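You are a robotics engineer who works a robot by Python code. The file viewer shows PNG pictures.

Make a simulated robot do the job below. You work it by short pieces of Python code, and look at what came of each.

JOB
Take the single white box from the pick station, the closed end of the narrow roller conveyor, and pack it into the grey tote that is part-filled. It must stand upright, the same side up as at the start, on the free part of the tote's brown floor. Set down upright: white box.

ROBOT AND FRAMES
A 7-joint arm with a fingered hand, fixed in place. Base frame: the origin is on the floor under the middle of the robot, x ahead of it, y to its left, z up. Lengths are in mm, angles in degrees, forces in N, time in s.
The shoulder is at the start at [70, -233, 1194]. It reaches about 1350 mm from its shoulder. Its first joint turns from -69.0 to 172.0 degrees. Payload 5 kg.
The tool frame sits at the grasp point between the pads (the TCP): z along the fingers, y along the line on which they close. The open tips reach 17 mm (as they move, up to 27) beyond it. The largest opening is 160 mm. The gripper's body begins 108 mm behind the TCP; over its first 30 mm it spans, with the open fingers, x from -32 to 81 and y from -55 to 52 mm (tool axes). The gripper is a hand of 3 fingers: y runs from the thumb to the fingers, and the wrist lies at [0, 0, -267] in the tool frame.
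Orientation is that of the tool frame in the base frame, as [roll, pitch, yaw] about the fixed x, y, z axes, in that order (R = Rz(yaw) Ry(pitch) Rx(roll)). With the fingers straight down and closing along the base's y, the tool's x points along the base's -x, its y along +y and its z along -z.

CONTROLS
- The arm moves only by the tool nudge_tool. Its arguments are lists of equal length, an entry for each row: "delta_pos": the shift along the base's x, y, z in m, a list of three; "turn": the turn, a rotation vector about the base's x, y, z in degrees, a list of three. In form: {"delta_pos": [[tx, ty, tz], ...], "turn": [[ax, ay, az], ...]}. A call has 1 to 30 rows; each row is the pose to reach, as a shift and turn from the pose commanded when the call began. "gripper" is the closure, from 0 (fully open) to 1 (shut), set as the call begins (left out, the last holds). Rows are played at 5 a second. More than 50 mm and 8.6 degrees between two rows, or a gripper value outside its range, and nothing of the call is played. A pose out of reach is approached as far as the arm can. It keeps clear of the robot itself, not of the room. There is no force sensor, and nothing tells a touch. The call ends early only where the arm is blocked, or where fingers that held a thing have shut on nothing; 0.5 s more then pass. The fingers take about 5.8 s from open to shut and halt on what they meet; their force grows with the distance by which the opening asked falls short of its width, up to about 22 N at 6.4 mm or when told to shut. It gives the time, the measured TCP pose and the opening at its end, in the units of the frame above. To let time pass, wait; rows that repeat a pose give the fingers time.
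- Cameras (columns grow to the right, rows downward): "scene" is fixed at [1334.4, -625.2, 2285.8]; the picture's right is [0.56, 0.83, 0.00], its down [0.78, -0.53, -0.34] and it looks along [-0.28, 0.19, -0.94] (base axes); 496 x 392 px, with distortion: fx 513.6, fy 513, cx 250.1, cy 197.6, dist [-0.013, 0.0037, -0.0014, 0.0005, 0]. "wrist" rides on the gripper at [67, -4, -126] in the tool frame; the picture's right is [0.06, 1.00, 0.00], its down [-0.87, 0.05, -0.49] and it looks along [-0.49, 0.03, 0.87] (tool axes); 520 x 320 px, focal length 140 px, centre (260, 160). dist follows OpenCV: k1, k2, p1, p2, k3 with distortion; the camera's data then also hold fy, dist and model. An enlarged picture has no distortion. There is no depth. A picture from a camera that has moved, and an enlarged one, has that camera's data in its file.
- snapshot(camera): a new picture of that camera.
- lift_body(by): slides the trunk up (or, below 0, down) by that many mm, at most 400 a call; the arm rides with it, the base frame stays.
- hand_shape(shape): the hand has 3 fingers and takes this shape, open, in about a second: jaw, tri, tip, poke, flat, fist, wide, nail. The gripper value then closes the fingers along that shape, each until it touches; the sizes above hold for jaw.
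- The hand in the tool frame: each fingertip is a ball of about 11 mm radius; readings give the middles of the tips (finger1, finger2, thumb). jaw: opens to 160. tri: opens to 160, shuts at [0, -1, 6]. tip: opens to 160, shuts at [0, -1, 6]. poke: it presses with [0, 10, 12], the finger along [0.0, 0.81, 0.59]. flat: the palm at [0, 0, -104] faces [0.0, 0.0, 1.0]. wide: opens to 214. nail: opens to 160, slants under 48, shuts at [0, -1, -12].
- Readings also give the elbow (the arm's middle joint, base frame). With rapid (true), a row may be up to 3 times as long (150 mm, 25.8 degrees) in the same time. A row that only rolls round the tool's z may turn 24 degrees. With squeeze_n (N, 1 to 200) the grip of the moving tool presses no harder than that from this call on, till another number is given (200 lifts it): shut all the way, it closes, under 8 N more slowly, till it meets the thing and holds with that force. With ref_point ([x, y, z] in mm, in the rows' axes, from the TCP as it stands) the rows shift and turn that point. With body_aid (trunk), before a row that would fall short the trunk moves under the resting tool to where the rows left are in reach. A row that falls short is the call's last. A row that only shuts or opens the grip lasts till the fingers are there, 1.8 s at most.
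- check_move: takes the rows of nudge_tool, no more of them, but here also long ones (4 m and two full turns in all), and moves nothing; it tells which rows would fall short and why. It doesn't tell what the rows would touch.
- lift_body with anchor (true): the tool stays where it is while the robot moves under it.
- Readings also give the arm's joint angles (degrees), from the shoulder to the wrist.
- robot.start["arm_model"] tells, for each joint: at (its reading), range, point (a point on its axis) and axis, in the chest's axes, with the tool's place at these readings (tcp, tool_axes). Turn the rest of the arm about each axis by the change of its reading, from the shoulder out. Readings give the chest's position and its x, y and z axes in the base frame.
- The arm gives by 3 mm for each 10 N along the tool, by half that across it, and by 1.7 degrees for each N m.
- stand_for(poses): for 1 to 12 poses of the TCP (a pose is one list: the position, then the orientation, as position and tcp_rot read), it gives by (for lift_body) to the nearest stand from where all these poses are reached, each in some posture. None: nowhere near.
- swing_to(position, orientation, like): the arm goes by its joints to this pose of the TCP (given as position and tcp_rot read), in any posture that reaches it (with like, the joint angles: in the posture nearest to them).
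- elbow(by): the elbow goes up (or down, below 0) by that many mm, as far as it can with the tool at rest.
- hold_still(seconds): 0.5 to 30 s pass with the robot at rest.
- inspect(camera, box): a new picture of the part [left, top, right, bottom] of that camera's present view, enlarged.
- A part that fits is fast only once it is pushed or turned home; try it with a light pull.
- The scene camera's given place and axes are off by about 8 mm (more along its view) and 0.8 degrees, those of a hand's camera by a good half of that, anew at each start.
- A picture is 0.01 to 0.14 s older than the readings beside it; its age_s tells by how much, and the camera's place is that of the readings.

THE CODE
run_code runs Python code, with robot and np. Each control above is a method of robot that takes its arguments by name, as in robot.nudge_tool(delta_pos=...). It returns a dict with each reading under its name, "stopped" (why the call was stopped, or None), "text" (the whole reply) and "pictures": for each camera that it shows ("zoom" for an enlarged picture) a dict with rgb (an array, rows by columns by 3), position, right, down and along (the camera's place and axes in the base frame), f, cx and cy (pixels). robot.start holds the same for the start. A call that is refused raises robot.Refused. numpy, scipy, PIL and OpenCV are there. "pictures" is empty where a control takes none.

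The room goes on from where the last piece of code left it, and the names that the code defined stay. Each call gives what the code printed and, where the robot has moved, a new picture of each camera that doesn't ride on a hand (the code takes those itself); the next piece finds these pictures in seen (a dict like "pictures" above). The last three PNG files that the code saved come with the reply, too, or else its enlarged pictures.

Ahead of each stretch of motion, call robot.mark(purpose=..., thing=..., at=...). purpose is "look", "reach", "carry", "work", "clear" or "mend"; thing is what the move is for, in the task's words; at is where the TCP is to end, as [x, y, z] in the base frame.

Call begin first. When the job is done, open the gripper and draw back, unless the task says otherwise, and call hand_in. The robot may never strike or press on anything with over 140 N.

Request:
begin()

```text
The code runs in /workdir/runs/start0.
clock: 0.0
position: [827.0, -489.8, 943.5]
tcp_rot: [-180.0, -0.1, 179.9]
grip_width: 159.8
shape: jaw
fingertips: [[15.5, 89.8, 7.1], [-15.1, 90.2, 6.8], [-0.5, -91.9, 5.3]]
joint angles: [114.9, 50.5, -117.0, 85.5, -83.9, 15.8, 32.2]
elbow: [428.0, -645.1, 1340.2]
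trunk travel left (down, up): [-584.0, 356.0]
chest position: [5.5, -6.9, 1193.1]
chest axes: [[1.0, -0.0002, -0.0045], [0.0002, 1.0, 0.0051], [0.0045, -0.0051, 1.0]]
at 0 s; pictures: scene
```

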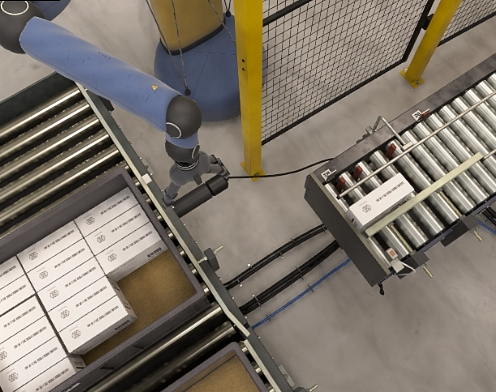

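```python
import numpy as np, cv2
from PIL import Image
print(robot.start.keys())
for k,v in robot.start.items():
    if k not in('pictures','text'): print(k,v)
p=robot.start['pictures']['scene']
print({k:v for k,v in p.items() if k!='rgb'})
z1=robot.inspect(camera='scene',box=[320,140,450,270])
z2=robot.inspect(camera='scene',box=[0,150,250,392])
w=robot.snapshot(camera='wrist')
for z in (z1,z2): print({k:v for k,v in z['pictures']['zoom'].items() if k!='rgb'}, z['pictures']['zoom']['rgb'].shape)
print({k:v for k,v in w['pictures']['wrist'].items() if k!='rgb'})
Image.fromarray(z1['pictures']['zoom']['rgb']).save('z1.png')
Image.fromarray(z2['pictures']['zoom']['rgb']).save('z2.png')
Image.fromarray(w['pictures']['wrist']['rgb']).resize((1040,640),Image.LANCZOS).save('w.png')
```

```text
dict_keys(['stopped', 'text', 'clock', 'position', 'tcp_rot', 'grip_width', 'shape', 'fingertips', 'joint angles', 'elbow', 'trunk travel left (down, up)', 'chest position', 'chest axes', 'pictures', 'arm_model'])
stopped None
clock 0.0
position [827.0, -489.8, 943.5]
tcp_rot [-180.0, -0.1, 179.9]
grip_width 159.8
shape jaw
fingertips [[15.5, 89.8, 7.1], [-15.1, 90.2, 6.8], [-0.5, -91.9, 5.3]]
joint angles [114.9, 50.5, -117.0, 85.5, -83.9, 15.8, 32.2]
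elbow [428.0, -645.1, 1340.2]
trunk travel left (down, up) [-584.0, 356.0]
chest position [5.5, -6.9, 1193.1]
chest axes [[1.0, -0.0002, -0.0045], [0.0002, 1.0, 0.0051], [0.0045, -0.0051, 1.0]]
arm_model {'at': [114.94, 50.46, -117.03, 85.48, -83.94, 15.78, 32.19], 'range': [[-66.0, 170.0], [-23.0, 147.0], [-147.0, 147.0], [2.0, 144.0], [-84.0, 84.0], [-115.0, 115.0], [-172.0, 172.0]], 'point': [[64.6, -139.1, 1.6], [64.6, -227.1, 2.0], [161.6, -356.8, 48.4], [418.7, -638.1, 151.9], [801.9, -454.9, 120.4], [816.3, -477.4, 30.1], [816.7, -478.0, -24.9]], 'axis': [[0.0, -1.0, 0.0051], [0.4258, -0.0046, -0.9048], [0.576, -0.7698, 0.275], [-0.0622, 0.2942, 0.9537], [0.5099, -0.8121, 0.2838], [0.8466, 0.5322, 0.0018], [0.0081, -0.0095, -0.9999]], 'slides': [False, False, False, False, False, False, False], 'tcp': [818.4, -480.0, -236.7], 'tool_axes': [[-1.0, 0.0005, -0.0081], [0.0006, 1.0, -0.0095], [0.0081, -0.0095, -0.9999]]}
{'position': array([1334.4, -625.2, 2285.8]), 'right': array([0.5633, 0.8262, 0.    ]), 'down': array([ 0.7781, -0.5305, -0.3365]), 'along': array([-0.278 ,  0.1895, -0.9417]), 'f': 513.6, 'cx': 250.1, 'cy': 197.6, 'fy': 513.0, 'dist': array([-0.013 ,  0.0037, -0.0014,  0.0005,  0.    ]), 'model': 'radial', 'age_s': 0.015}
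{'position': array([1334.4, -625.2, 2285.8]), 'right': array([0.5633, 0.8262, 0.    ]), 'down': array([ 0.7781, -0.5305, -0.3365]), 'along': array([-0.278 ,  0.1895, -0.9417]), 'f': 1527.5, 'cx': -153.9, 'cy': 171.4, 'age_s': 0.015} (388, 496, 3)
{'position': array([1334.4, -625.2, 2285.8]), 'right': array([0.5633, 0.8262, 0.    ]), 'down': array([ 0.7781, -0.5305, -0.3365]), 'along': array([-0.278 ,  0.1895, -0.9417]), 'f': 817.4, 'cx': 403.2, 'cy': 75.8, 'age_s': 0.015} (388, 496, 3)
{'position': array([ 759.7, -494.4, 1069.6]), 'right': array([-0.0616,  0.9981,  0.002 ]), 'down': array([0.8694, 0.0526, 0.4914]), 'along': array([ 0.4904,  0.032 , -0.8709]), 'f': 140.1, 'cx': 260.0, 'cy': 160.0, 'age_s': 0.048}
at 0 s; pictures: z1.png, z2.png, w.png
```

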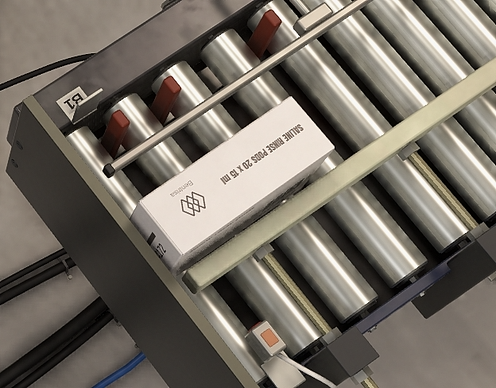

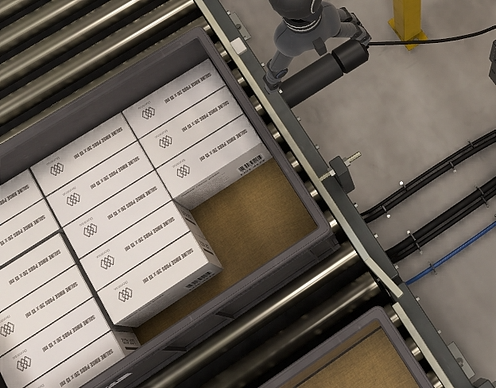

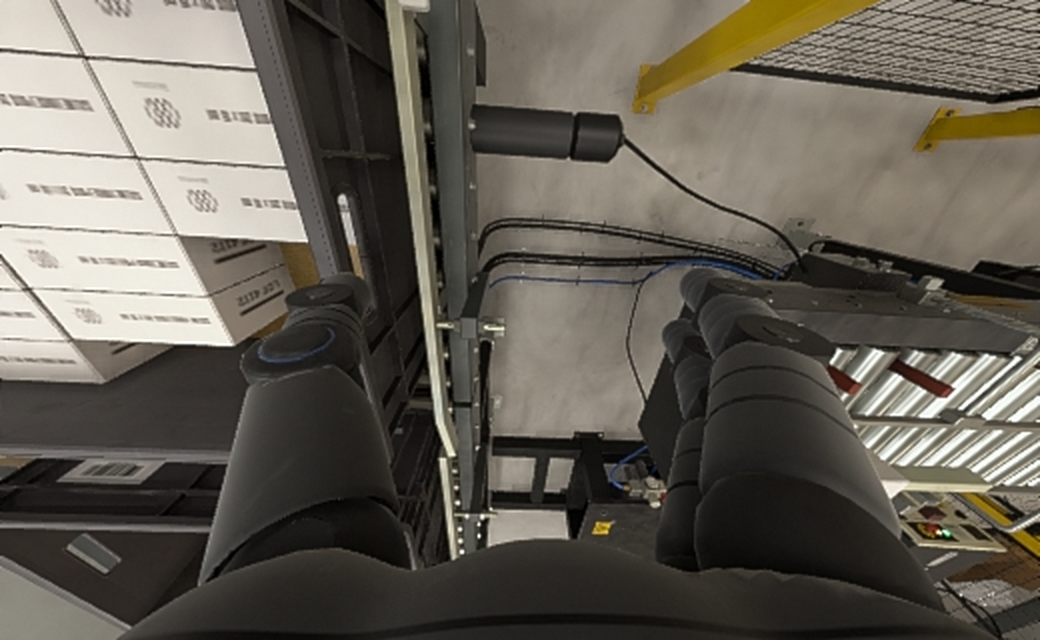

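```python
W0=w['pictures']['wrist']
def zoom(cam,box,name,scale=2):
    z=robot.inspect(camera=cam,box=box)['pictures']['zoom']
    im=Image.fromarray(z['rgb']); im=im.resize((im.width*scale,im.height*scale),Image.BICUBIC); im.save(name)
    z=dict(z); z['scale']=scale
    print(name,{k:v for k,v in z.items() if k in('f','cx','cy')},z['rgb'].shape)
    return z
ZB=zoom('scene',[338,162,428,245],'zb.png')
ZT=zoom('scene',[70,215,220,365],'zt.png')
ZW=zoom('wrist',[0,0,220,260],'zw.png')
```

```text
zb.png {'f': 2393.4, 'cx': -371.8, 'cy': 166.0} (388, 496, 3)
zt.png {'f': 1319.6, 'cx': 518.9, 'cy': -44.9} (388, 496, 3)
zw.png {'f': 172.4, 'cx': 320.0, 'cy': 196.9} (320, 520, 3)
at 0 s; pictures: zb.png, zt.png, zw.png
```

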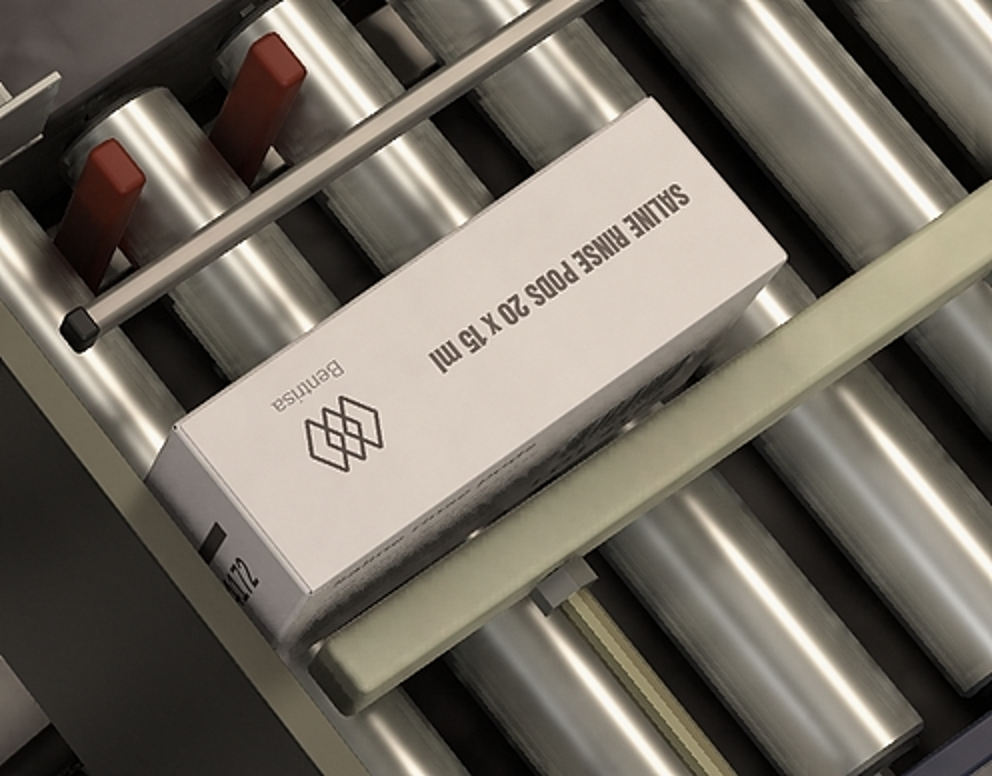

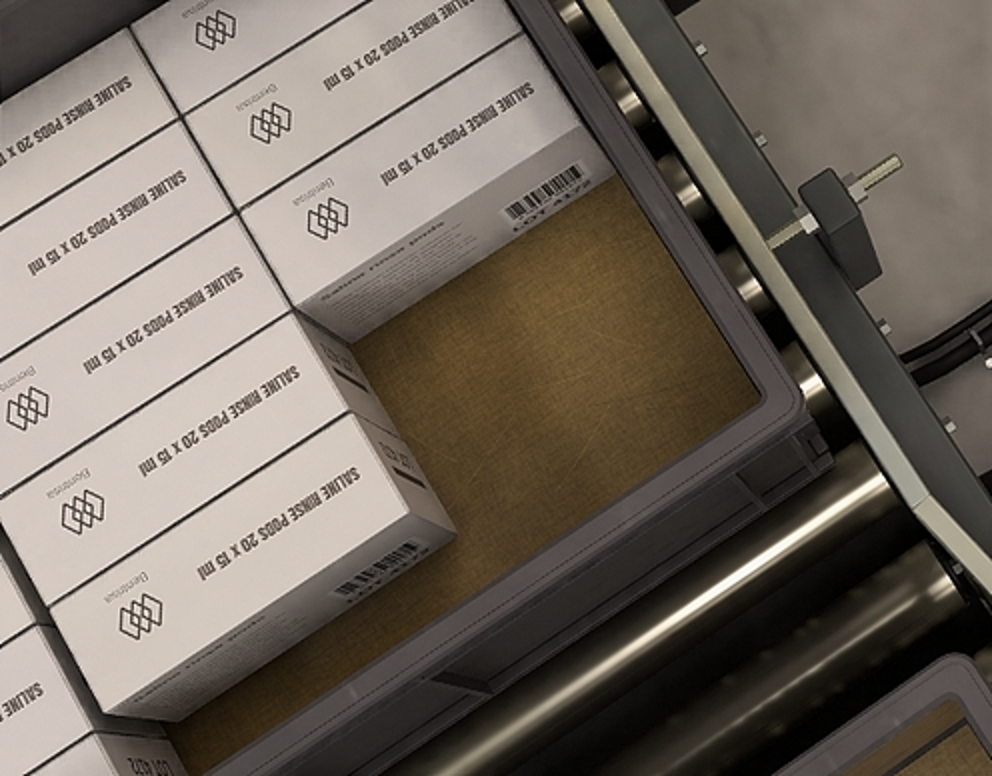

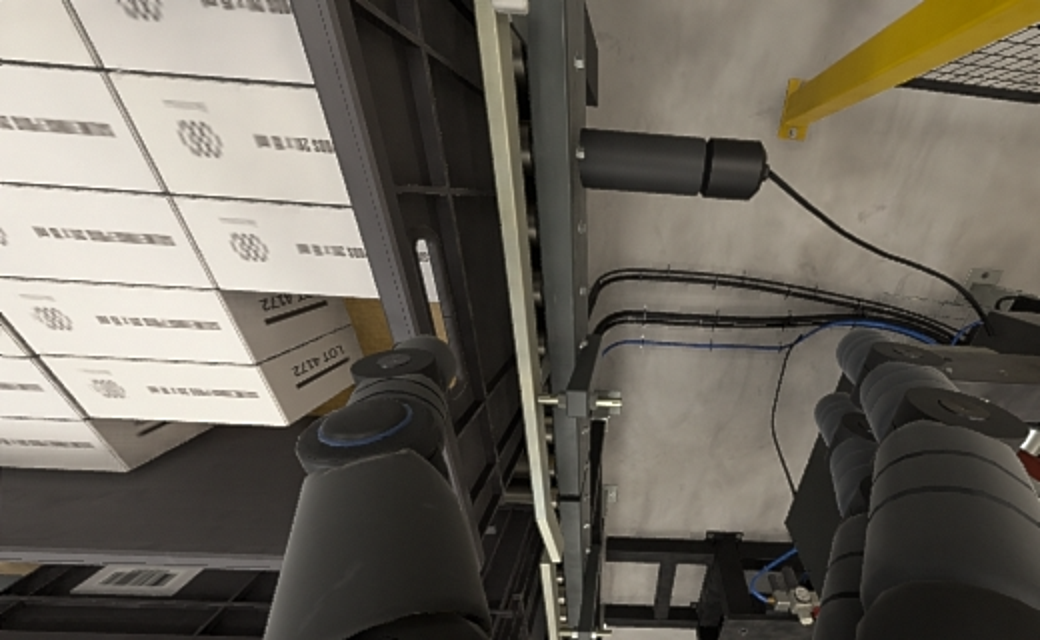

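```python
def ray(c,u,v):
    s=c.get('scale',1)
    u=(u+0.5)/s-0.5; v=(v+0.5)/s-0.5
    d=c['right']*(u-c['cx'])/c['f']+c['down']*(v-c['cy'])/c.get('fy',c['f'])+c['along']
    return np.array(c['position'],float), d/np.linalg.norm(d)
def tri(*rs):
    A=np.zeros((3,3));b=np.zeros(3)
    for o,d in rs:
        M=np.eye(3)-np.outer(d,d);A+=M;b+=M@o
    p=np.linalg.solve(A,b)
    return p,[round(float(np.linalg.norm(np.cross(p-o,d))),1) for o,d in rs]
def onz(c,u,v,z):
    o,d=ray(c,u,v);return o+d*(z-o[2])/d[2]
def proj(c,p):
    q=np.array(p,float)-c['position'];s=c.get('scale',1)
    z=q@c['along']
    return np.array([(c['cx']+c['f']*(q@c['right'])/z+0.5)*s-0.5,(c['cy']+c.get('fy',c['f'])*(q@c['down'])/z+0.5)*s-0.5])
np.set_printoptions(precision=1,suppress=True)
for n,a,b in [('A',(297,309),(219,289)),('B',(351,410),(257,364)),('C',(409,513),(288,426)),('D',(238,211),(168,194)),('E',(183,117),(104,69)),('logo3',(328,218),(248,247)),('logo2',(270,123),(199,139)),('logo5',(140,616),(106,388)),('logo4',(82,512),(52,318))]:
    print(n,*tri(ray(ZT,*a),ray(ZW,*b)))
for z in (700,750,800,850,900):
    P=[onz(ZB,*q,z) for q in [(175,426),(650,97),(788,259),(307,593)]]
    print(z,P,[round(np.linalg.norm(P[i]-P[(i+1)%4]),1) for i in range(4)])
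for z in (750,800,850):
    P=[onz(ZT,*q,z) for q in [(49,609),(351,411),(409,513),(105,714)]]
    print(z,P,[round(np.linalg.norm(P[i]-P[(i+1)%4]),1) for i in range(4)])
```

```text
A [ 847. -814.  792.] [8.2, 8.2]
B [ 913.4 -818.5  788.3] [9.1, 9.1]
C [ 981.3 -821.3  786.6] [9.8, 9.8]
D [ 781.  -812.   796.3] [5.8, 5.8]
E [ 716.1 -810.1  798.5] [3.9, 3.9]
logo3 [ 812.9 -772.4  796.8] [7.3, 7.3]
logo2 [ 747.8 -770.5  800.5] [4.8, 4.8]
logo5 [ 946.7 -969.   788. ] [8.6, 8.6]
logo4 [ 879.7 -967.7  789.1] [7.0, 7.0]
700 [array([1075.6,  -60.6,  700. ]), array([1073.3,  156.5,  700. ]), array([1148.5,  156.9,  700. ]), array([1149.3,  -60.5,  700. ])] [np.float64(217.2), np.float64(75.3), np.float64(217.4), np.float64(73.7)]
750 [array([1083.8,  -78.4,  750. ]), array([1081.5,  131.9,  750. ]), array([1154.4,  132.3,  750. ]), array([1155.1,  -78.3,  750. ])] [np.float64(210.3), np.float64(72.9), np.float64(210.6), np.float64(71.3)]
800 [array([1091.9,  -96.2,  800. ]), array([1089.7,  107.2,  800. ]), array([1160.2,  107.6,  800. ]), array([1160.9,  -96.1,  800. ])] [np.float64(203.5), np.float64(70.5), np.float64(203.7), np.float64(69.0)]
850 [array([1100.1, -114. ,  850. ]), array([1098. ,   82.6,  850. ]), array([1166.1,   83. ,  850. ]), array([1166.8, -113.9,  850. ])] [np.float64(196.6), np.float64(68.1), np.float64(196.8), np.float64(66.7)]
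900 [array([1108.2, -131.8,  900. ]), array([1106.2,   57.9,  900. ]), array([1172. ,   58.3,  900. ]), array([1172.6, -131.7,  900. ])] [np.float64(189.8), np.float64(65.8), np.float64(190.0), np.float64(64.4)]
750 [array([  912.3, -1013.4,   750. ]), array([ 911., -818.,  750.]), array([ 980.4, -819.1,  750. ]), array([  980.8, -1013.7,   750. ])] [np.float64(195.5), np.float64(69.4), np.float64(194.7), np.float64(68.5)]
800 [array([  926.1, -1000.8,   800. ]), array([ 924.8, -811.7,  800. ]), array([ 992. , -812.8,  800. ]), array([  992.4, -1001.1,   800. ])] [np.float64(189.1), np.float64(67.2), np.float64(188.3), np.float64(66.3)]
850 [array([ 939.8, -988.2,  850. ]), array([ 938.6, -805.4,  850. ]), array([1003.5, -806.4,  850. ]), array([1003.9, -988.4,  850. ])] [np.float64(182.7), np.float64(64.9), np.float64(182.0), np.float64(64.1)]
at 0 s; pictures: none, as the robot has not moved
```

```python
ZH=zoom('scene',[150,135,240,215],'zh.png')
from scipy.spatial.transform import Rotation as Rot
def Rm(rpy): return Rot.from_euler('xyz',rpy,degrees=True).as_matrix()
S=robot.start
R0=Rm(S['tcp_rot']);P0=np.array(S['position'])
im=cv2.imread('zh.png')
for t in S['fingertips']:
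    q=proj(ZH,P0+R0@np.array(t));print(q);cv2.circle(im,tuple(int(x) for x in q),3,(0,0,255),-1)
for t in ([0,0,-108],[0,0,-167],[0,0,-267],[67,-4,-126]):
    q=proj(ZH,P0+R0@np.array(t));print(q);cv2.circle(im,tuple(int(x) for x in q),3,(0,255,0),-1)
cv2.imwrite('zh.png',im)
ZW2=zoom('wrist',[330,100,520,300],'zw2.png')
ZW3=zoom('wrist',[110,100,420,240],'zw3.png')
im=cv2.imread('zw3.png')
for t in S['fingertips']:
    q=proj(ZW3,P0+R0@np.array(t));print(q);cv2.circle(im,tuple(int(x) for x in q),3,(0,0,255),-1)
cv2.imwrite('zw3.png',im)
# box height
for top,bot in [((409,513),(457,537)),((297,309),(355,342)),((105,714),(180,720))]:
    T=onz(ZT,*top,790)
    print(T,tri((T,np.array([0,0,1.])),ray(ZT,*bot)))
```

```text
zh.png {'f': 2485.5, 'cx': 514.7, 'cy': 303.3} (388, 496, 3)
[660.5 361.1]
[718.4 440.4]
[154.7 732.7]
[379.7 415.8]
[351.5 330.2]
[297.7 166.8]
[227. 206.]
zw2.png {'f': 224.1, 'cx': 104.0, 'cy': 96.0} (320, 520, 3)
zw3.png {'f': 235.0, 'cx': 251.6, 'cy': 143.2} (320, 520, 3)
[799.  237.1]
[767.  320.6]
[206.5 253.3]
[ 989.6 -814.   790. ] (array([ 989.4, -813.6,  663.7]), [0.5, 0.5])
[ 853.9 -810.   790. ] (array([ 853.1, -807.9,  666.3]), [2.3, 2.3])
[  990.1 -1003.6   790. ] (array([  989. , -1002.6,   659.5]), [1.4, 1.4])
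at 0 s; pictures: zh.png, zw2.png, zw3.png
```

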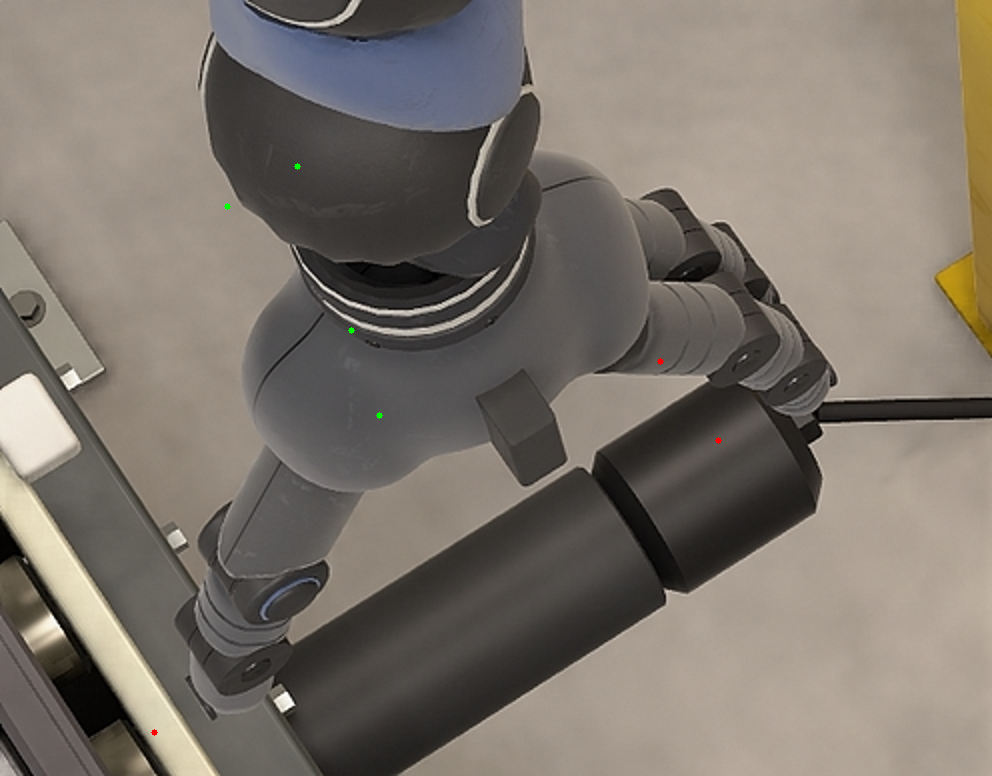

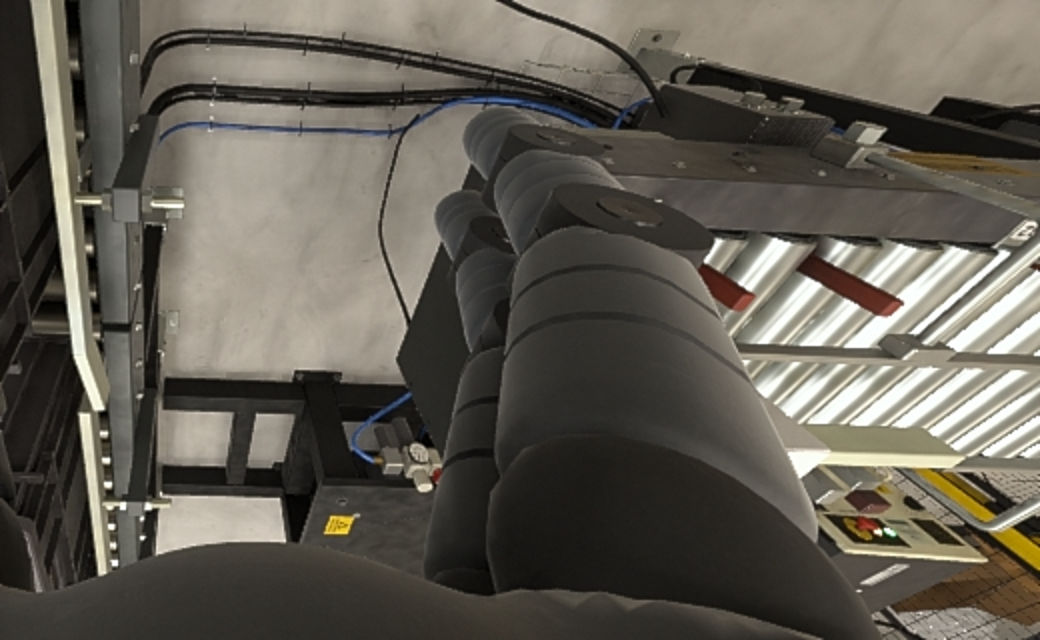

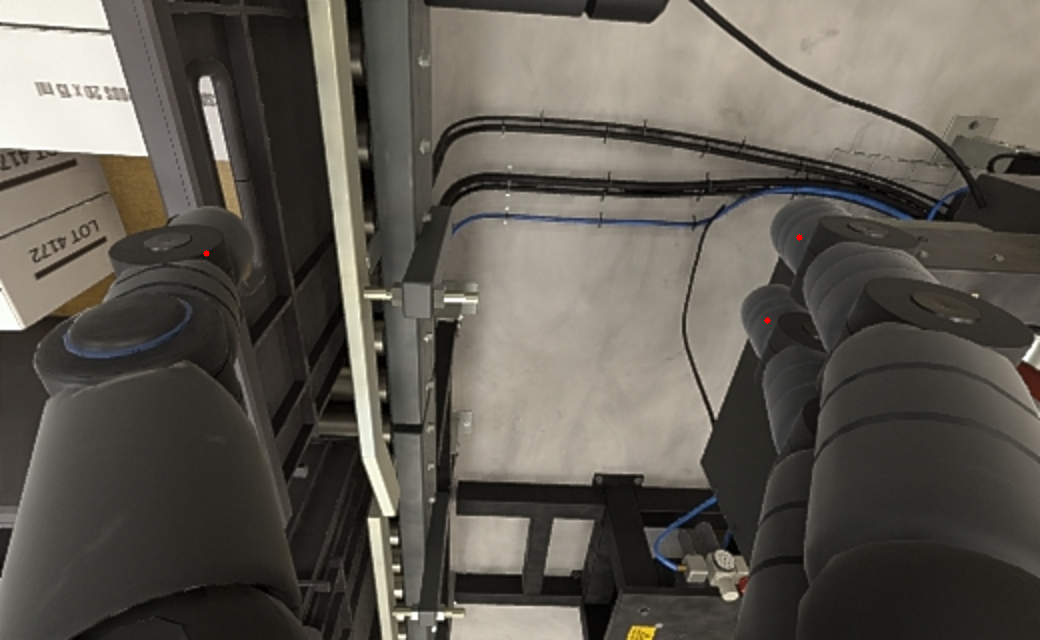

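```python
ZW4=zoom('wrist',[400,135,520,265],'zw4.png')
ZS4=zoom('scene',[300,95,460,235],'zs4.png')
ZW5=zoom('wrist',[40,70,200,180],'zw5.png')
```

```text
zw4.png {'f': 344.8, 'cx': -120.0, 'cy': 61.5} (320, 520, 3)
zs4.png {'f': 1419.7, 'cx': -111.6, 'cy': 283.8} (388, 496, 3)
zw5.png {'f': 407.5, 'cx': 667.3, 'cy': 261.8} (320, 520, 3)
at 0 s; pictures: zw4.png, zs4.png, zw5.png
```

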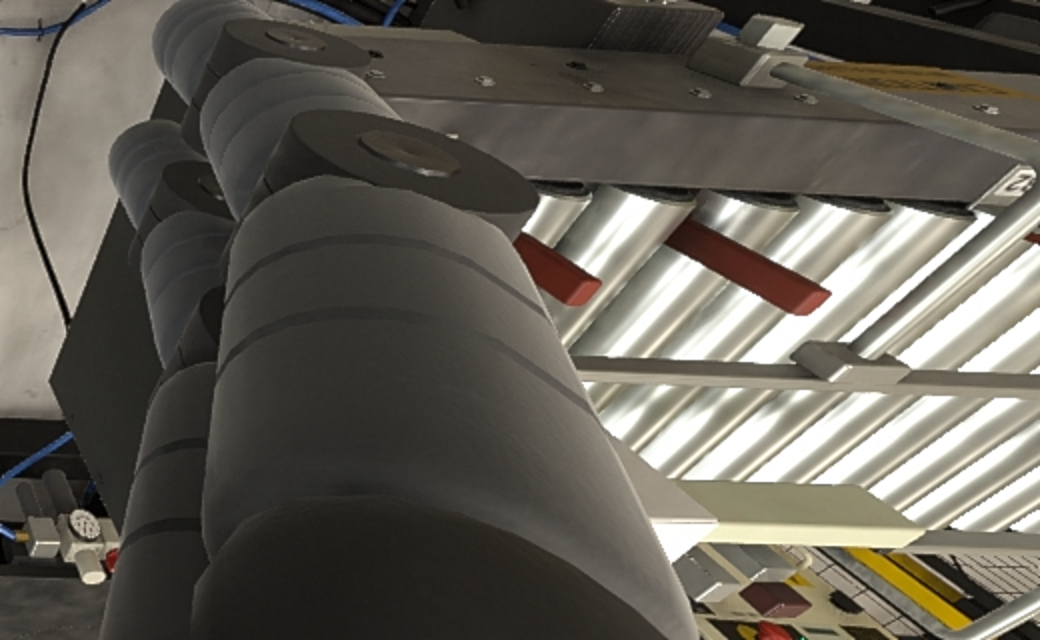

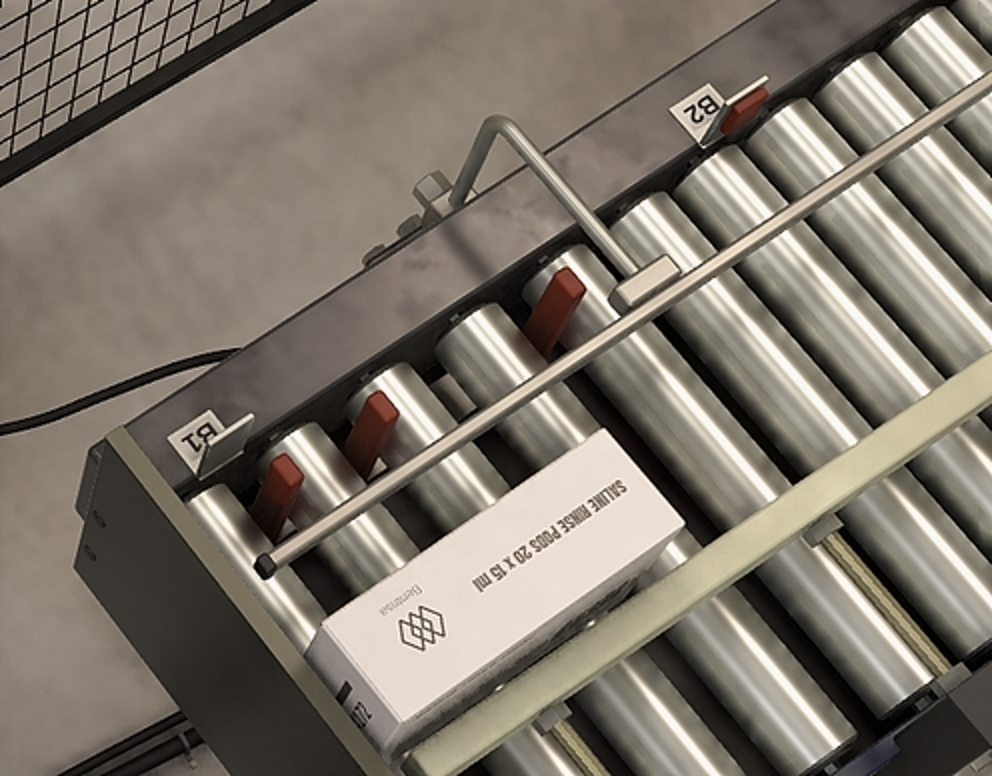

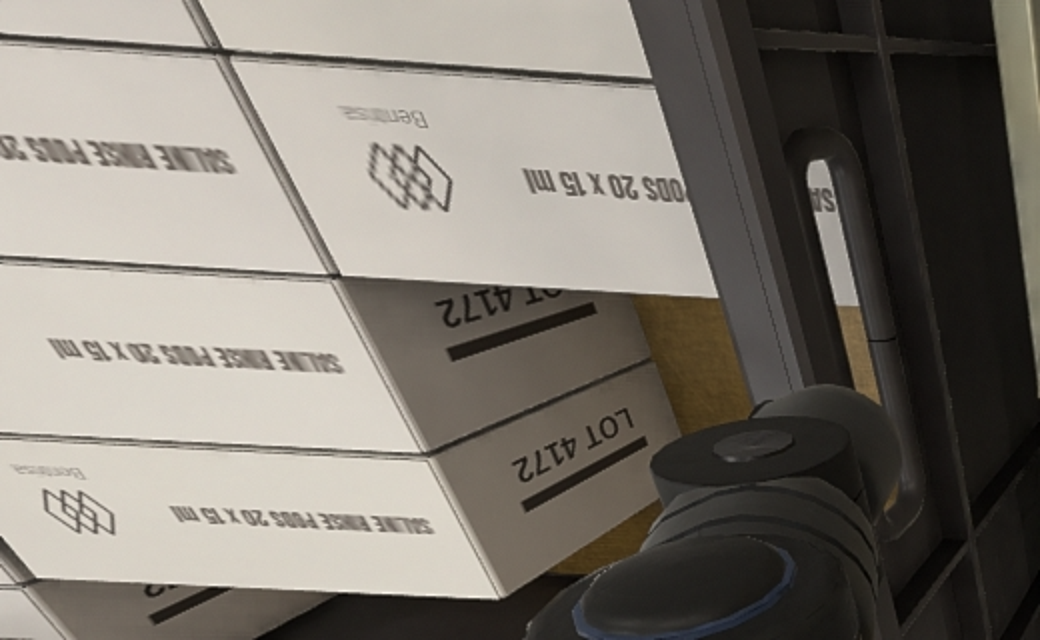

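```python
ZW6=zoom('wrist',[295,15,490,135],'zw6.png')
ZS6=zoom('scene',[220,55,430,200],'zs6.png')
ZS7=zoom('scene',[90,150,250,340],'zs7.png')
```

```text
zw6.png {'f': 373.5, 'cx': -93.3, 'cy': 386.7} (320, 520, 3)
zs6.png {'f': 1212.1, 'cx': 71.0, 'cy': 359.3} (388, 496, 3)
zs7.png {'f': 1043.9, 'cx': 411.2, 'cy': 96.8} (388, 496, 3)
at 0 s; pictures: zw6.png, zs6.png, zs7.png
```

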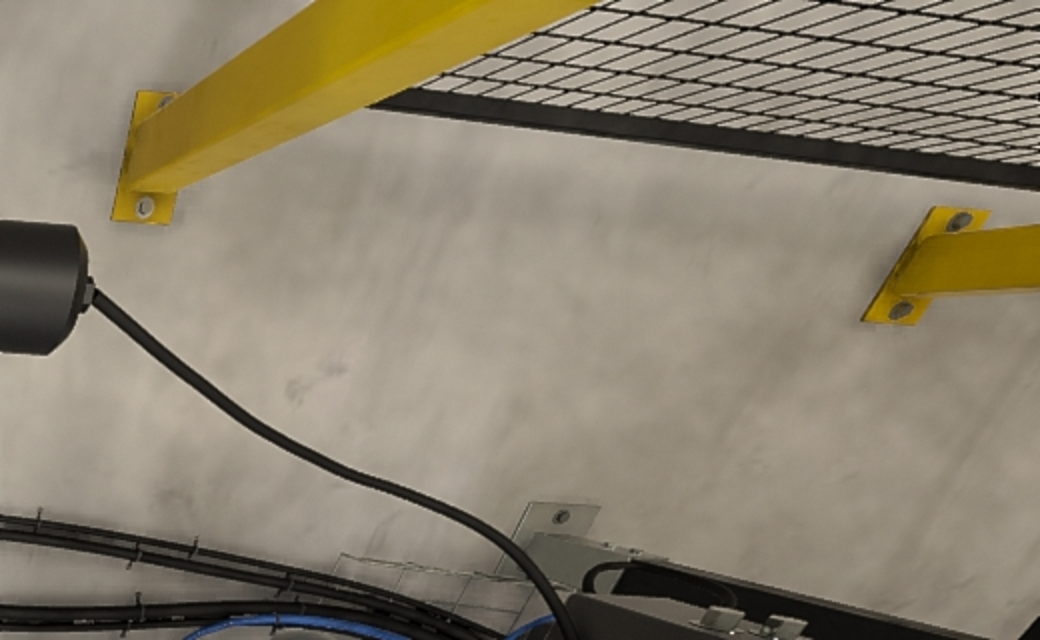

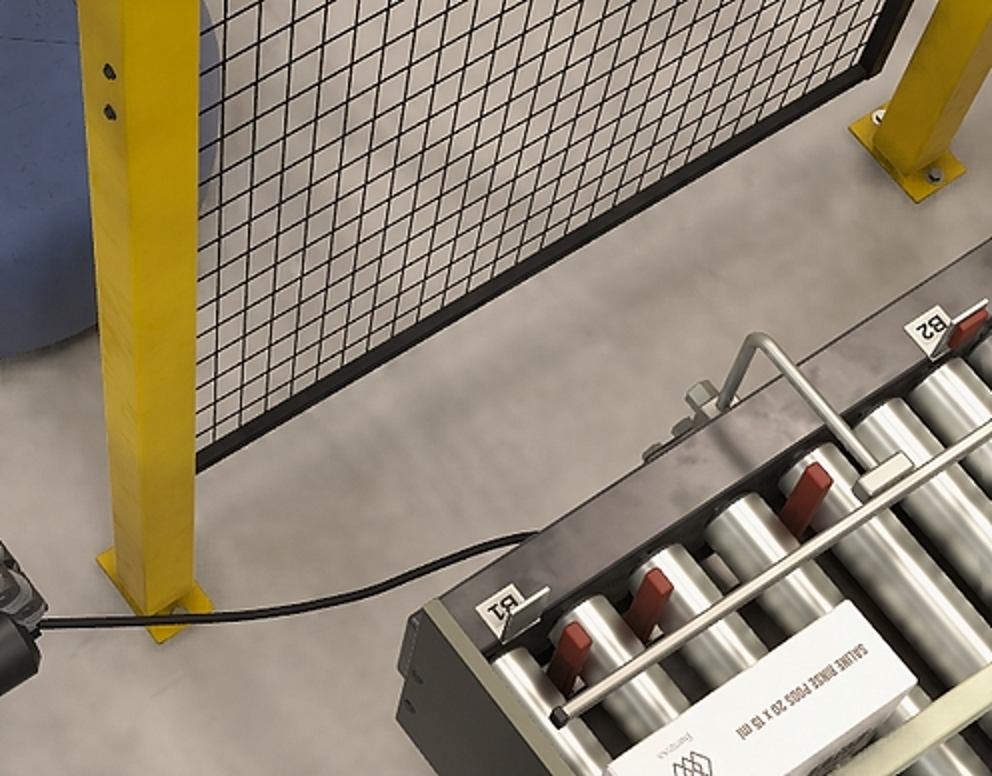

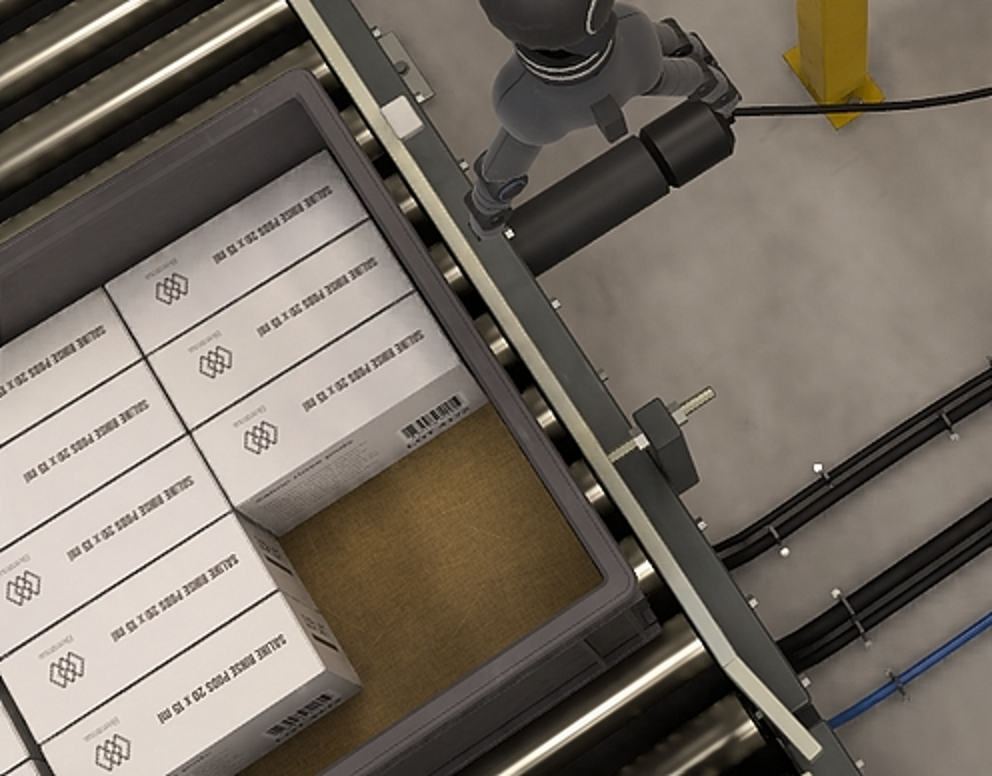

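```python
from scipy.optimize import least_squares
for c in (ZB,ZT,ZH,ZS4,ZS6,ZS7): c['kind']='s'
for c in (ZW,ZW2,ZW3,ZW4,ZW5,ZW6): c['kind']='w'
CAL=np.zeros(12)
def corr(c,cal=None):
    cal=CAL if cal is None else cal
    e=cal[:6] if c['kind']=='s' else cal[6:]
    M=np.array([c['right'],c['down'],c['along']],float).T
    U,_,Vt=np.linalg.svd(M);M=U@Vt
    M2=M@Rot.from_rotvec(np.radians(e[3:])).as_matrix()
    d={k:v for k,v in c.items() if k!='rgb'}
    d['position']=np.array(c['position'])+M@e[:3];d['right'],d['down'],d['along']=M2.T
    return d
OBS=[]
def ob(n,c,u,v,s=2): OBS.append((n,c,u,v,s))
ob('A',ZT,296,309);ob('A',ZW5,337,276)
ob('B',ZT,351,410);ob('B',ZW5,429,455)
ob('C',ZT,409,513);ob('C',ZW5,499,598)
ob('D',ZT,238,211);ob('D',ZW5,220,51)
ob('E',ZT,183,117);ob('E',ZW,104,69)
ob('F',ZT,105,714);ob('F',ZW5,34,579,3)
ob('l3',ZT,328,218);ob('l3',ZW5,410,177)
ob('l5',ZT,140,616);ob('l5',ZW5,79,511)
ob('l2',ZT,270,123);ob('l2',ZW,199,139)
ob('l4',ZT,82,512);ob('l4',ZW,52,318)
ob('p1a',ZS6,159,642);ob('p1a',ZW6,111,220)
ob('p1b',ZS6,214,606);ob('p1b',ZW6,170,224)
ob('p1c',ZS6,96,558);ob('p1c',ZW6,137,91)
ob('p2a',ZS6,917,201);ob('p2a',ZW6,863,320)
ob('p2b',ZS6,965,169);ob('p2b',ZW6,914,324)
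ob('p2c',ZS6,849,127);ob('p2c',ZW6,933,207)
ob('bolt2',ZS6,935,176);ob('bolt2',ZW6,902,310)
ob('peg3',ZS4,569,282);ob('peg3',ZW4,812,301,3)
ob('peg2',ZS4,382,406);ob('peg2',ZW4,584,292,3)
ob('B2',ZS4,702,112,3);ob('B2',ZW4,1014,183,4)
ob('b3',ZB,788,259);ob('b3',ZW4,718,522)
ob('b1',ZB,175,426);ob('b2',ZB,650,97);ob('b4',ZB,307,593)
KNOWN={}
for n,t in zip(('f1','f2','th'),S['fingertips']): KNOWN[n]=P0+R0@np.array(t)
ob('th',ZH,229,680,6);ob('f2',ZH,797,386,6)
ob('f1',ZW3,808,236,5);ob('f2',ZW3,774,320,5);ob('th',ZW3,212,250,6)
def solve(extra=None,verbose=True):
    global CAL,PT
    names=sorted({o[0] for o in OBS}-set(KNOWN))
    x0=[CAL]
    for n in names:
        rs=[ray(corr(o[1]),o[2],o[3]) for o in OBS if o[0]==n]
        if len({tuple(np.round(r[0])) for r in rs})>1: x0.append(tri(*rs)[0])
        else: o,d=rs[0];x0.append(o+d*(890-o[2])/d[2])
    x0=np.concatenate(x0)
    def res(x,det=False):
        cal=x[:12];P=dict(zip(names,x[12:].reshape(-1,3)));P.update(KNOWN)
        cache={}
        r=[]
        for n,c,u,v,s in OBS:
            if id(c) not in cache: cache[id(c)]=corr(c,cal)
            e=(proj(cache[id(c)],P[n])-[u,v]);r+=list(e/s)
            if det and np.abs(e/s).max()>1.3: print('  res',n,c['kind'],e)
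        r+=list(cal/np.array([6,6,10,.6,.6,.6,3,3,4,.35,.35,.35]))
        if extra: r+=list(extra(P))
        if det: return P
        return np.array(r)
    sol=least_squares(res,x0,loss='soft_l1',x_scale='jac')
    CAL=sol.x[:12];PT=res(sol.x,True)
    cov=np.linalg.pinv(sol.jac.T@sol.jac);sd=np.sqrt(np.diag(cov))[12:].reshape(-1,3)
    if verbose:
        print('cost',sol.cost,'cal',np.round(CAL,2).tolist())
        for n,s in zip(names,sd): print(n,PT[n],s)
def extra(P):
    r=[]
    zs=np.array([P[n][2] for n in 'A B C D E F l3 l5 l2 l4'.split()]);r+=list((zs-zs.mean())/1.0)
    r+=[(P[n][2]-7)/4 for n in 'p1a p1b p1c p2a p2b p2c'.split()]
    zs=np.array([P[n][2] for n in 'b1 b2 b3 b4'.split()]);r+=list((zs-zs.mean())/0.7)
    r.append((np.linalg.norm(P['b3']-P['b4'])-np.linalg.norm(P['C']-P['F']))/1.0)
    return r
solve(extra)
```

```text
res b3 w [-112.     1.8]
cost 63.990804366559416 cal [2.15, -2.05, 4.69, -0.7, -0.99, 0.09, -2.64, 0.7, 1.27, 0.1, 0.24, 0.15]
A [ 847.2 -842.8  772.5] [2.3 2.5 3. ]
B [ 916.6 -844.1  772.3] [2.3 2.5 2.9]
B2 [950.7 286.5 723.6] [4.4 5.3 3.8]
C [ 984.8 -845.1  772.9] [2.6 2.7 3. ]
D [ 778.2 -842.5  772.4] [2.3 2.5 3. ]
E [ 709.1 -842.5  772.2] [2.5 2.6 3.1]
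F [  986.  -1039.4   772.2] [3.3 3.7 3.1]
b1 [1094.  -134.9  817.2] [2.7 2.7 3.1]
b2 [1091.7   62.2  817.2] [3.4 3.6 3.1]
b3 [1160.2   62.8  817.4] [3.5 3.7 3. ]
b4 [1161.5 -134.   817.1] [2.9 2.9 3.1]
bolt2 [633.9 823.6  13.5] [7.5 9.3 7.2]
l2 [ 742.3 -801.6  772.5] [2.3 2.4 3. ]
l3 [ 812.  -801.1  772.7] [2.1 2.3 3. ]
l4 [ 880.9 -998.5  772.5] [3.  3.3 3.1]
l5 [ 950.5 -997.5  772.4] [3.  3.4 3.1]
p1a [ 604.9 -155.9    7.1] [4.  3.8 3.9]
p1b [604.3 -87.8   7.5] [4.1 4.1 3.9]
p1c [ 492.4 -157.     6.9] [4.2 3.9 3.9]
p2a [645.5 791.8   6.9] [7.2 7.8 3.5]
p2b [645.2 858.6   6.7] [7.5 8.1 3.5]
p2c [534.  790.5   6.2] [7.3 7.8 3.6]
peg2 [1004.4  -15.4  780.2] [2.9 3.3 2.7]
peg3 [1004.2  121.   779.7] [3.4 3.9 2.7]
at 0 s; pictures: none, as the robot has not moved
```

```python
OBS=[(('b2',)+o[1:] if (o[0]=='b3' and o[1] is ZW4) else o) for o in OBS]
solve(extra)
cT=corr(ZT);cB=corr(ZB);c7=corr(ZS7)
for top,bot in [('C',(457,537)),('A',(355,342)),('F',(180,720))]:
    print(top,tri((PT[top],np.array([0,0,1.])),ray(cT,*bot)))
print('B floor',tri((PT['B'],np.array([0,0,1.])),ray(corr(ZW5),652,360)))
# rim inner edge (right wall), scene and wrist
for z in (840,860,880,900,920):
    print(z,'scene',onz(c7,604,582,z),onz(c7,298,96,z),onz(cT,205,772,z),'wrist',onz(corr(ZW5),630,0,z),onz(corr(ZW5),752,400,z), onz(corr(ZW),0,551,z),onz(corr(ZW),280,555,z))
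```

```text
cost 4.779595690640532 cal [0.33, 0.55, 5.84, -0.61, -0.92, 0.1, -2.74, 0.43, 0.87, 0.03, 0.31, 0.12]
A [ 847.5 -842.3  772.7] [2.2 2.5 3. ]
B [ 916.9 -843.7  772.5] [2.3 2.5 2.9]
B2 [950.3 286.3 725.1] [4.2 5.2 3.5]
C [ 985.3 -845.3  772.8] [2.5 2.6 2.9]
D [ 778.5 -842.   772.6] [2.2 2.5 3. ]
E [ 709.5 -841.9  772.5] [2.5 2.6 3. ]
F [  986.1 -1037.6   772.8] [3.3 3.6 3.1]
b1 [1100.2 -147.6  854.1] [2.6 2.6 2.5]
b2 [1098.1   44.5  854.1] [3.2 3.4 2.3]
b3 [1165.    45.2  854.1] [3.4 3.6 2.5]
b4 [1166.  -147.2  854.1] [2.8 2.8 2.5]
bolt2 [633.3 825.9  13.5] [7.4 9.4 7.3]
l2 [ 742.7 -801.2  772.8] [2.3 2.4 3. ]
l3 [ 812.2 -800.7  772.9] [2.1 2.3 3. ]
l4 [ 881.3 -997.7  772.7] [3.  3.4 3.1]
l5 [ 950.8 -996.7  772.6] [3.  3.4 3. ]
p1a [ 605.1 -154.9    7.2] [3.9 3.7 3.9]
p1b [604.4 -86.7   7.6] [4.  3.9 3.9]
p1c [ 492.6 -156.     6.9] [4.  3.8 3.9]
p2a [644.9 794.    6.9] [7.1 7.7 3.5]
p2b [644.5 860.9   6.7] [7.4 8.1 3.5]
p2c [533.3 792.8   6.1] [7.2 7.7 3.7]
peg2 [1004.4  -15.7  781.3] [2.9 3.4 2.6]
peg3 [1004.1  120.6  781.1] [3.4 4.  2.6]
C (array([ 985.5, -845.7,  647.8]), [0.5, 0.5])
A (array([ 846.9, -841. ,  645.7]), [1.4, 1.4])
F (array([  985.5, -1037.1,   645.8]), [0.7, 0.7])
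B floor (array([ 917.2, -843.5,  651.3]), [0.4, 0.4])
840 scene [1057.2 -646.4  840. ] [ 623.7 -643.8  840. ] [1056.8 -989.   840. ] wrist [ 757.7 -661.8  840. ] [ 857.4 -661.8  840. ] [ 1106.7 -1117.2   840. ] [1098.8 -843.1  840. ]
860 scene [1061.  -646.1  860. ] [ 633.5 -643.5  860. ] [1060.6 -984.   860. ] wrist [ 757.9 -647.5  860. ] [ 849.  -647.4  860. ] [ 1076.5 -1063.1   860. ] [1069.3 -812.9  860. ]
880 scene [1064.9 -645.7  880. ] [ 643.4 -643.2  880. ] [1064.4 -978.9  880. ] wrist [ 758.2 -633.1  880. ] [ 840.5 -633.1  880. ] [ 1046.3 -1008.9   880. ] [1039.8 -782.7  880. ]
900 scene [1068.7 -645.4  900. ] [ 653.2 -643.   900. ] [1068.3 -973.8  900. ] wrist [ 758.4 -618.7  900. ] [ 832.1 -618.7  900. ] [1016.1 -954.8  900. ] [1010.2 -752.4  900. ]
920 scene [1072.5 -645.1  920. ] [ 663.1 -642.7  920. ] [1072.1 -968.8  920. ] wrist [ 758.7 -604.3  920. ] [ 823.6 -604.3  920. ] [ 985.8 -900.6  920. ] [ 980.7 -722.2  920. ]
at 0 s; pictures: none, as the robot has not moved
```

```python
AM=S['arm_model'];q0=np.array(AM['at']);AP=np.array(AM['point']);AX=np.array(AM['axis']);AX/=np.linalg.norm(AX,axis=1)[:,None]
CH=np.array(S['chest position']);CA=np.array(S['chest axes']).T
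RNG=np.array(AM['range'])
def fk(q,dz=0):
    R=np.eye(3);t=np.zeros(3);pts=[]
    for i in range(7):
        pts.append(R@AP[i]+t)
        Ri=Rot.from_rotvec(AX[i]*np.radians(q[i]-q0[i])).as_matrix()
        t=t+R@(AP[i]-Ri@AP[i]);R=R@Ri
    pts.append(R@np.array(AM['tcp'])+t)
    pts=np.array(pts)@CA.T+CH+[0,0,dz]
    return pts,CA@R@np.array(AM['tool_axes']).T
pts,R=fk(q0);print(pts,np.round(R,3).tolist())
print([round(np.linalg.norm(pts[i+1]-pts[i]),1) for i in range(7)])
for e in (2,10,20,30,40,60,85):
    q=q0.copy();q[3]=e;p,_=fk(q);print(e,np.linalg.norm(p[4]-p[1]),np.linalg.norm(p[5]-p[1]))
G=np.array([1132,-51,820.])
for yaw in (90,-90):
    r=robot.check_move(delta_pos=[list((G+[0,0,130]-P0)/1000),list((G-P0)/1000)],turn=[[0,0,yaw]]*2)
    print(yaw,{k:v for k,v in r.items() if k!='pictures'})
    print(robot.stand_for(poses=[list(G)+[180,0,180+yaw]])['text'])
ZP=zoom('scene',[0,0,330,200],'zp.png')
```

```text
[[  70.1 -146.  1193.7]
 [  70.1 -234.  1193.7]
 [ 167.2 -364.  1239. ]
 [ 424.8 -645.9 1339.9]
 [ 807.9 -462.6 1307.6]
 [ 821.8 -484.6 1217.1]
 [ 822.  -484.9 1162.1]
 [ 822.7 -485.9  950.3]] [[-1.0, 0.001, 0.004], [0.001, 1.0, -0.004], [-0.004, -0.004, -1.0]]
[np.float64(88.0), np.float64(168.5), np.float64(394.9), np.float64(425.9), np.float64(94.2), np.float64(55.0), np.float64(211.8)]
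2 986.9974091107417 1001.3805122254325
10 988.7161296087579 1003.0442532092745
20 984.221864764883 998.4232476596095
30 972.3834335631865 986.3951911366421
40 953.2964063130058 967.058789104219
60 894.0540264058299 907.159347979835
85 783.2282087694377 795.3053071192776
90 {'stopped': None, 'text': 'would fall short: row 1, 2 (row 1: joint 3 at its end (1 is at the shoulder); short by 99.0 mm and 16.0 degrees; another posture of the arm reaches the last pose; with body_aid the robot looks for a place from which the rows are in reach)\nfingertips at the last pose, as now bent (base frame): [[1041.0, -65.0, 815.0], [1041.0, -35.0, 815.0], [1223.0, -50.0, 817.0]]', 'would fall short': 'row 1, 2 (row 1: joint 3 at its end (1 is at the shoulder); short by 99.0 mm and 16.0 degrees; another posture of the arm reaches the last pose; with body_aid the robot looks for a place from which the rows are in reach)', 'fingertips at the last pose, as now bent (base frame)': [[1041.0, -65.0, 815.0], [1041.0, -35.0, 815.0], [1223.0, -50.0, 817.0]]}
by: None
-90 {'stopped': None, 'text': 'would fall short: row 1, 2 (row 1: joint 3 at its end (1 is at the shoulder); short by 102.0 mm and 17.0 degrees; another posture of the arm reaches the last pose; with body_aid the robot looks for a place from which the rows are in reach)\nfingertips at the last pose, as now bent (base frame): [[1221.0, -35.0, 815.0], [1221.0, -65.0, 815.0], [1039.0, -50.0, 817.0]]', 'would fall short': 'row 1, 2 (row 1: joint 3 at its end (1 is at the shoulder); short by 102.0 mm and 17.0 degrees; another posture of the arm reaches the last pose; with body_aid the robot looks for a place from which the rows are in reach)', 'fingertips at the last pose, as now bent (base frame)': [[1221.0, -35.0, 815.0], [1221.0, -65.0, 815.0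], [1039.0, -50.0, 817.0]]}
by: None
zp.png {'f': 769.4, 'cx': 376.2, 'cy': 296.8} (388, 496, 3)
at 0 s; pictures: scene, zp.png
```

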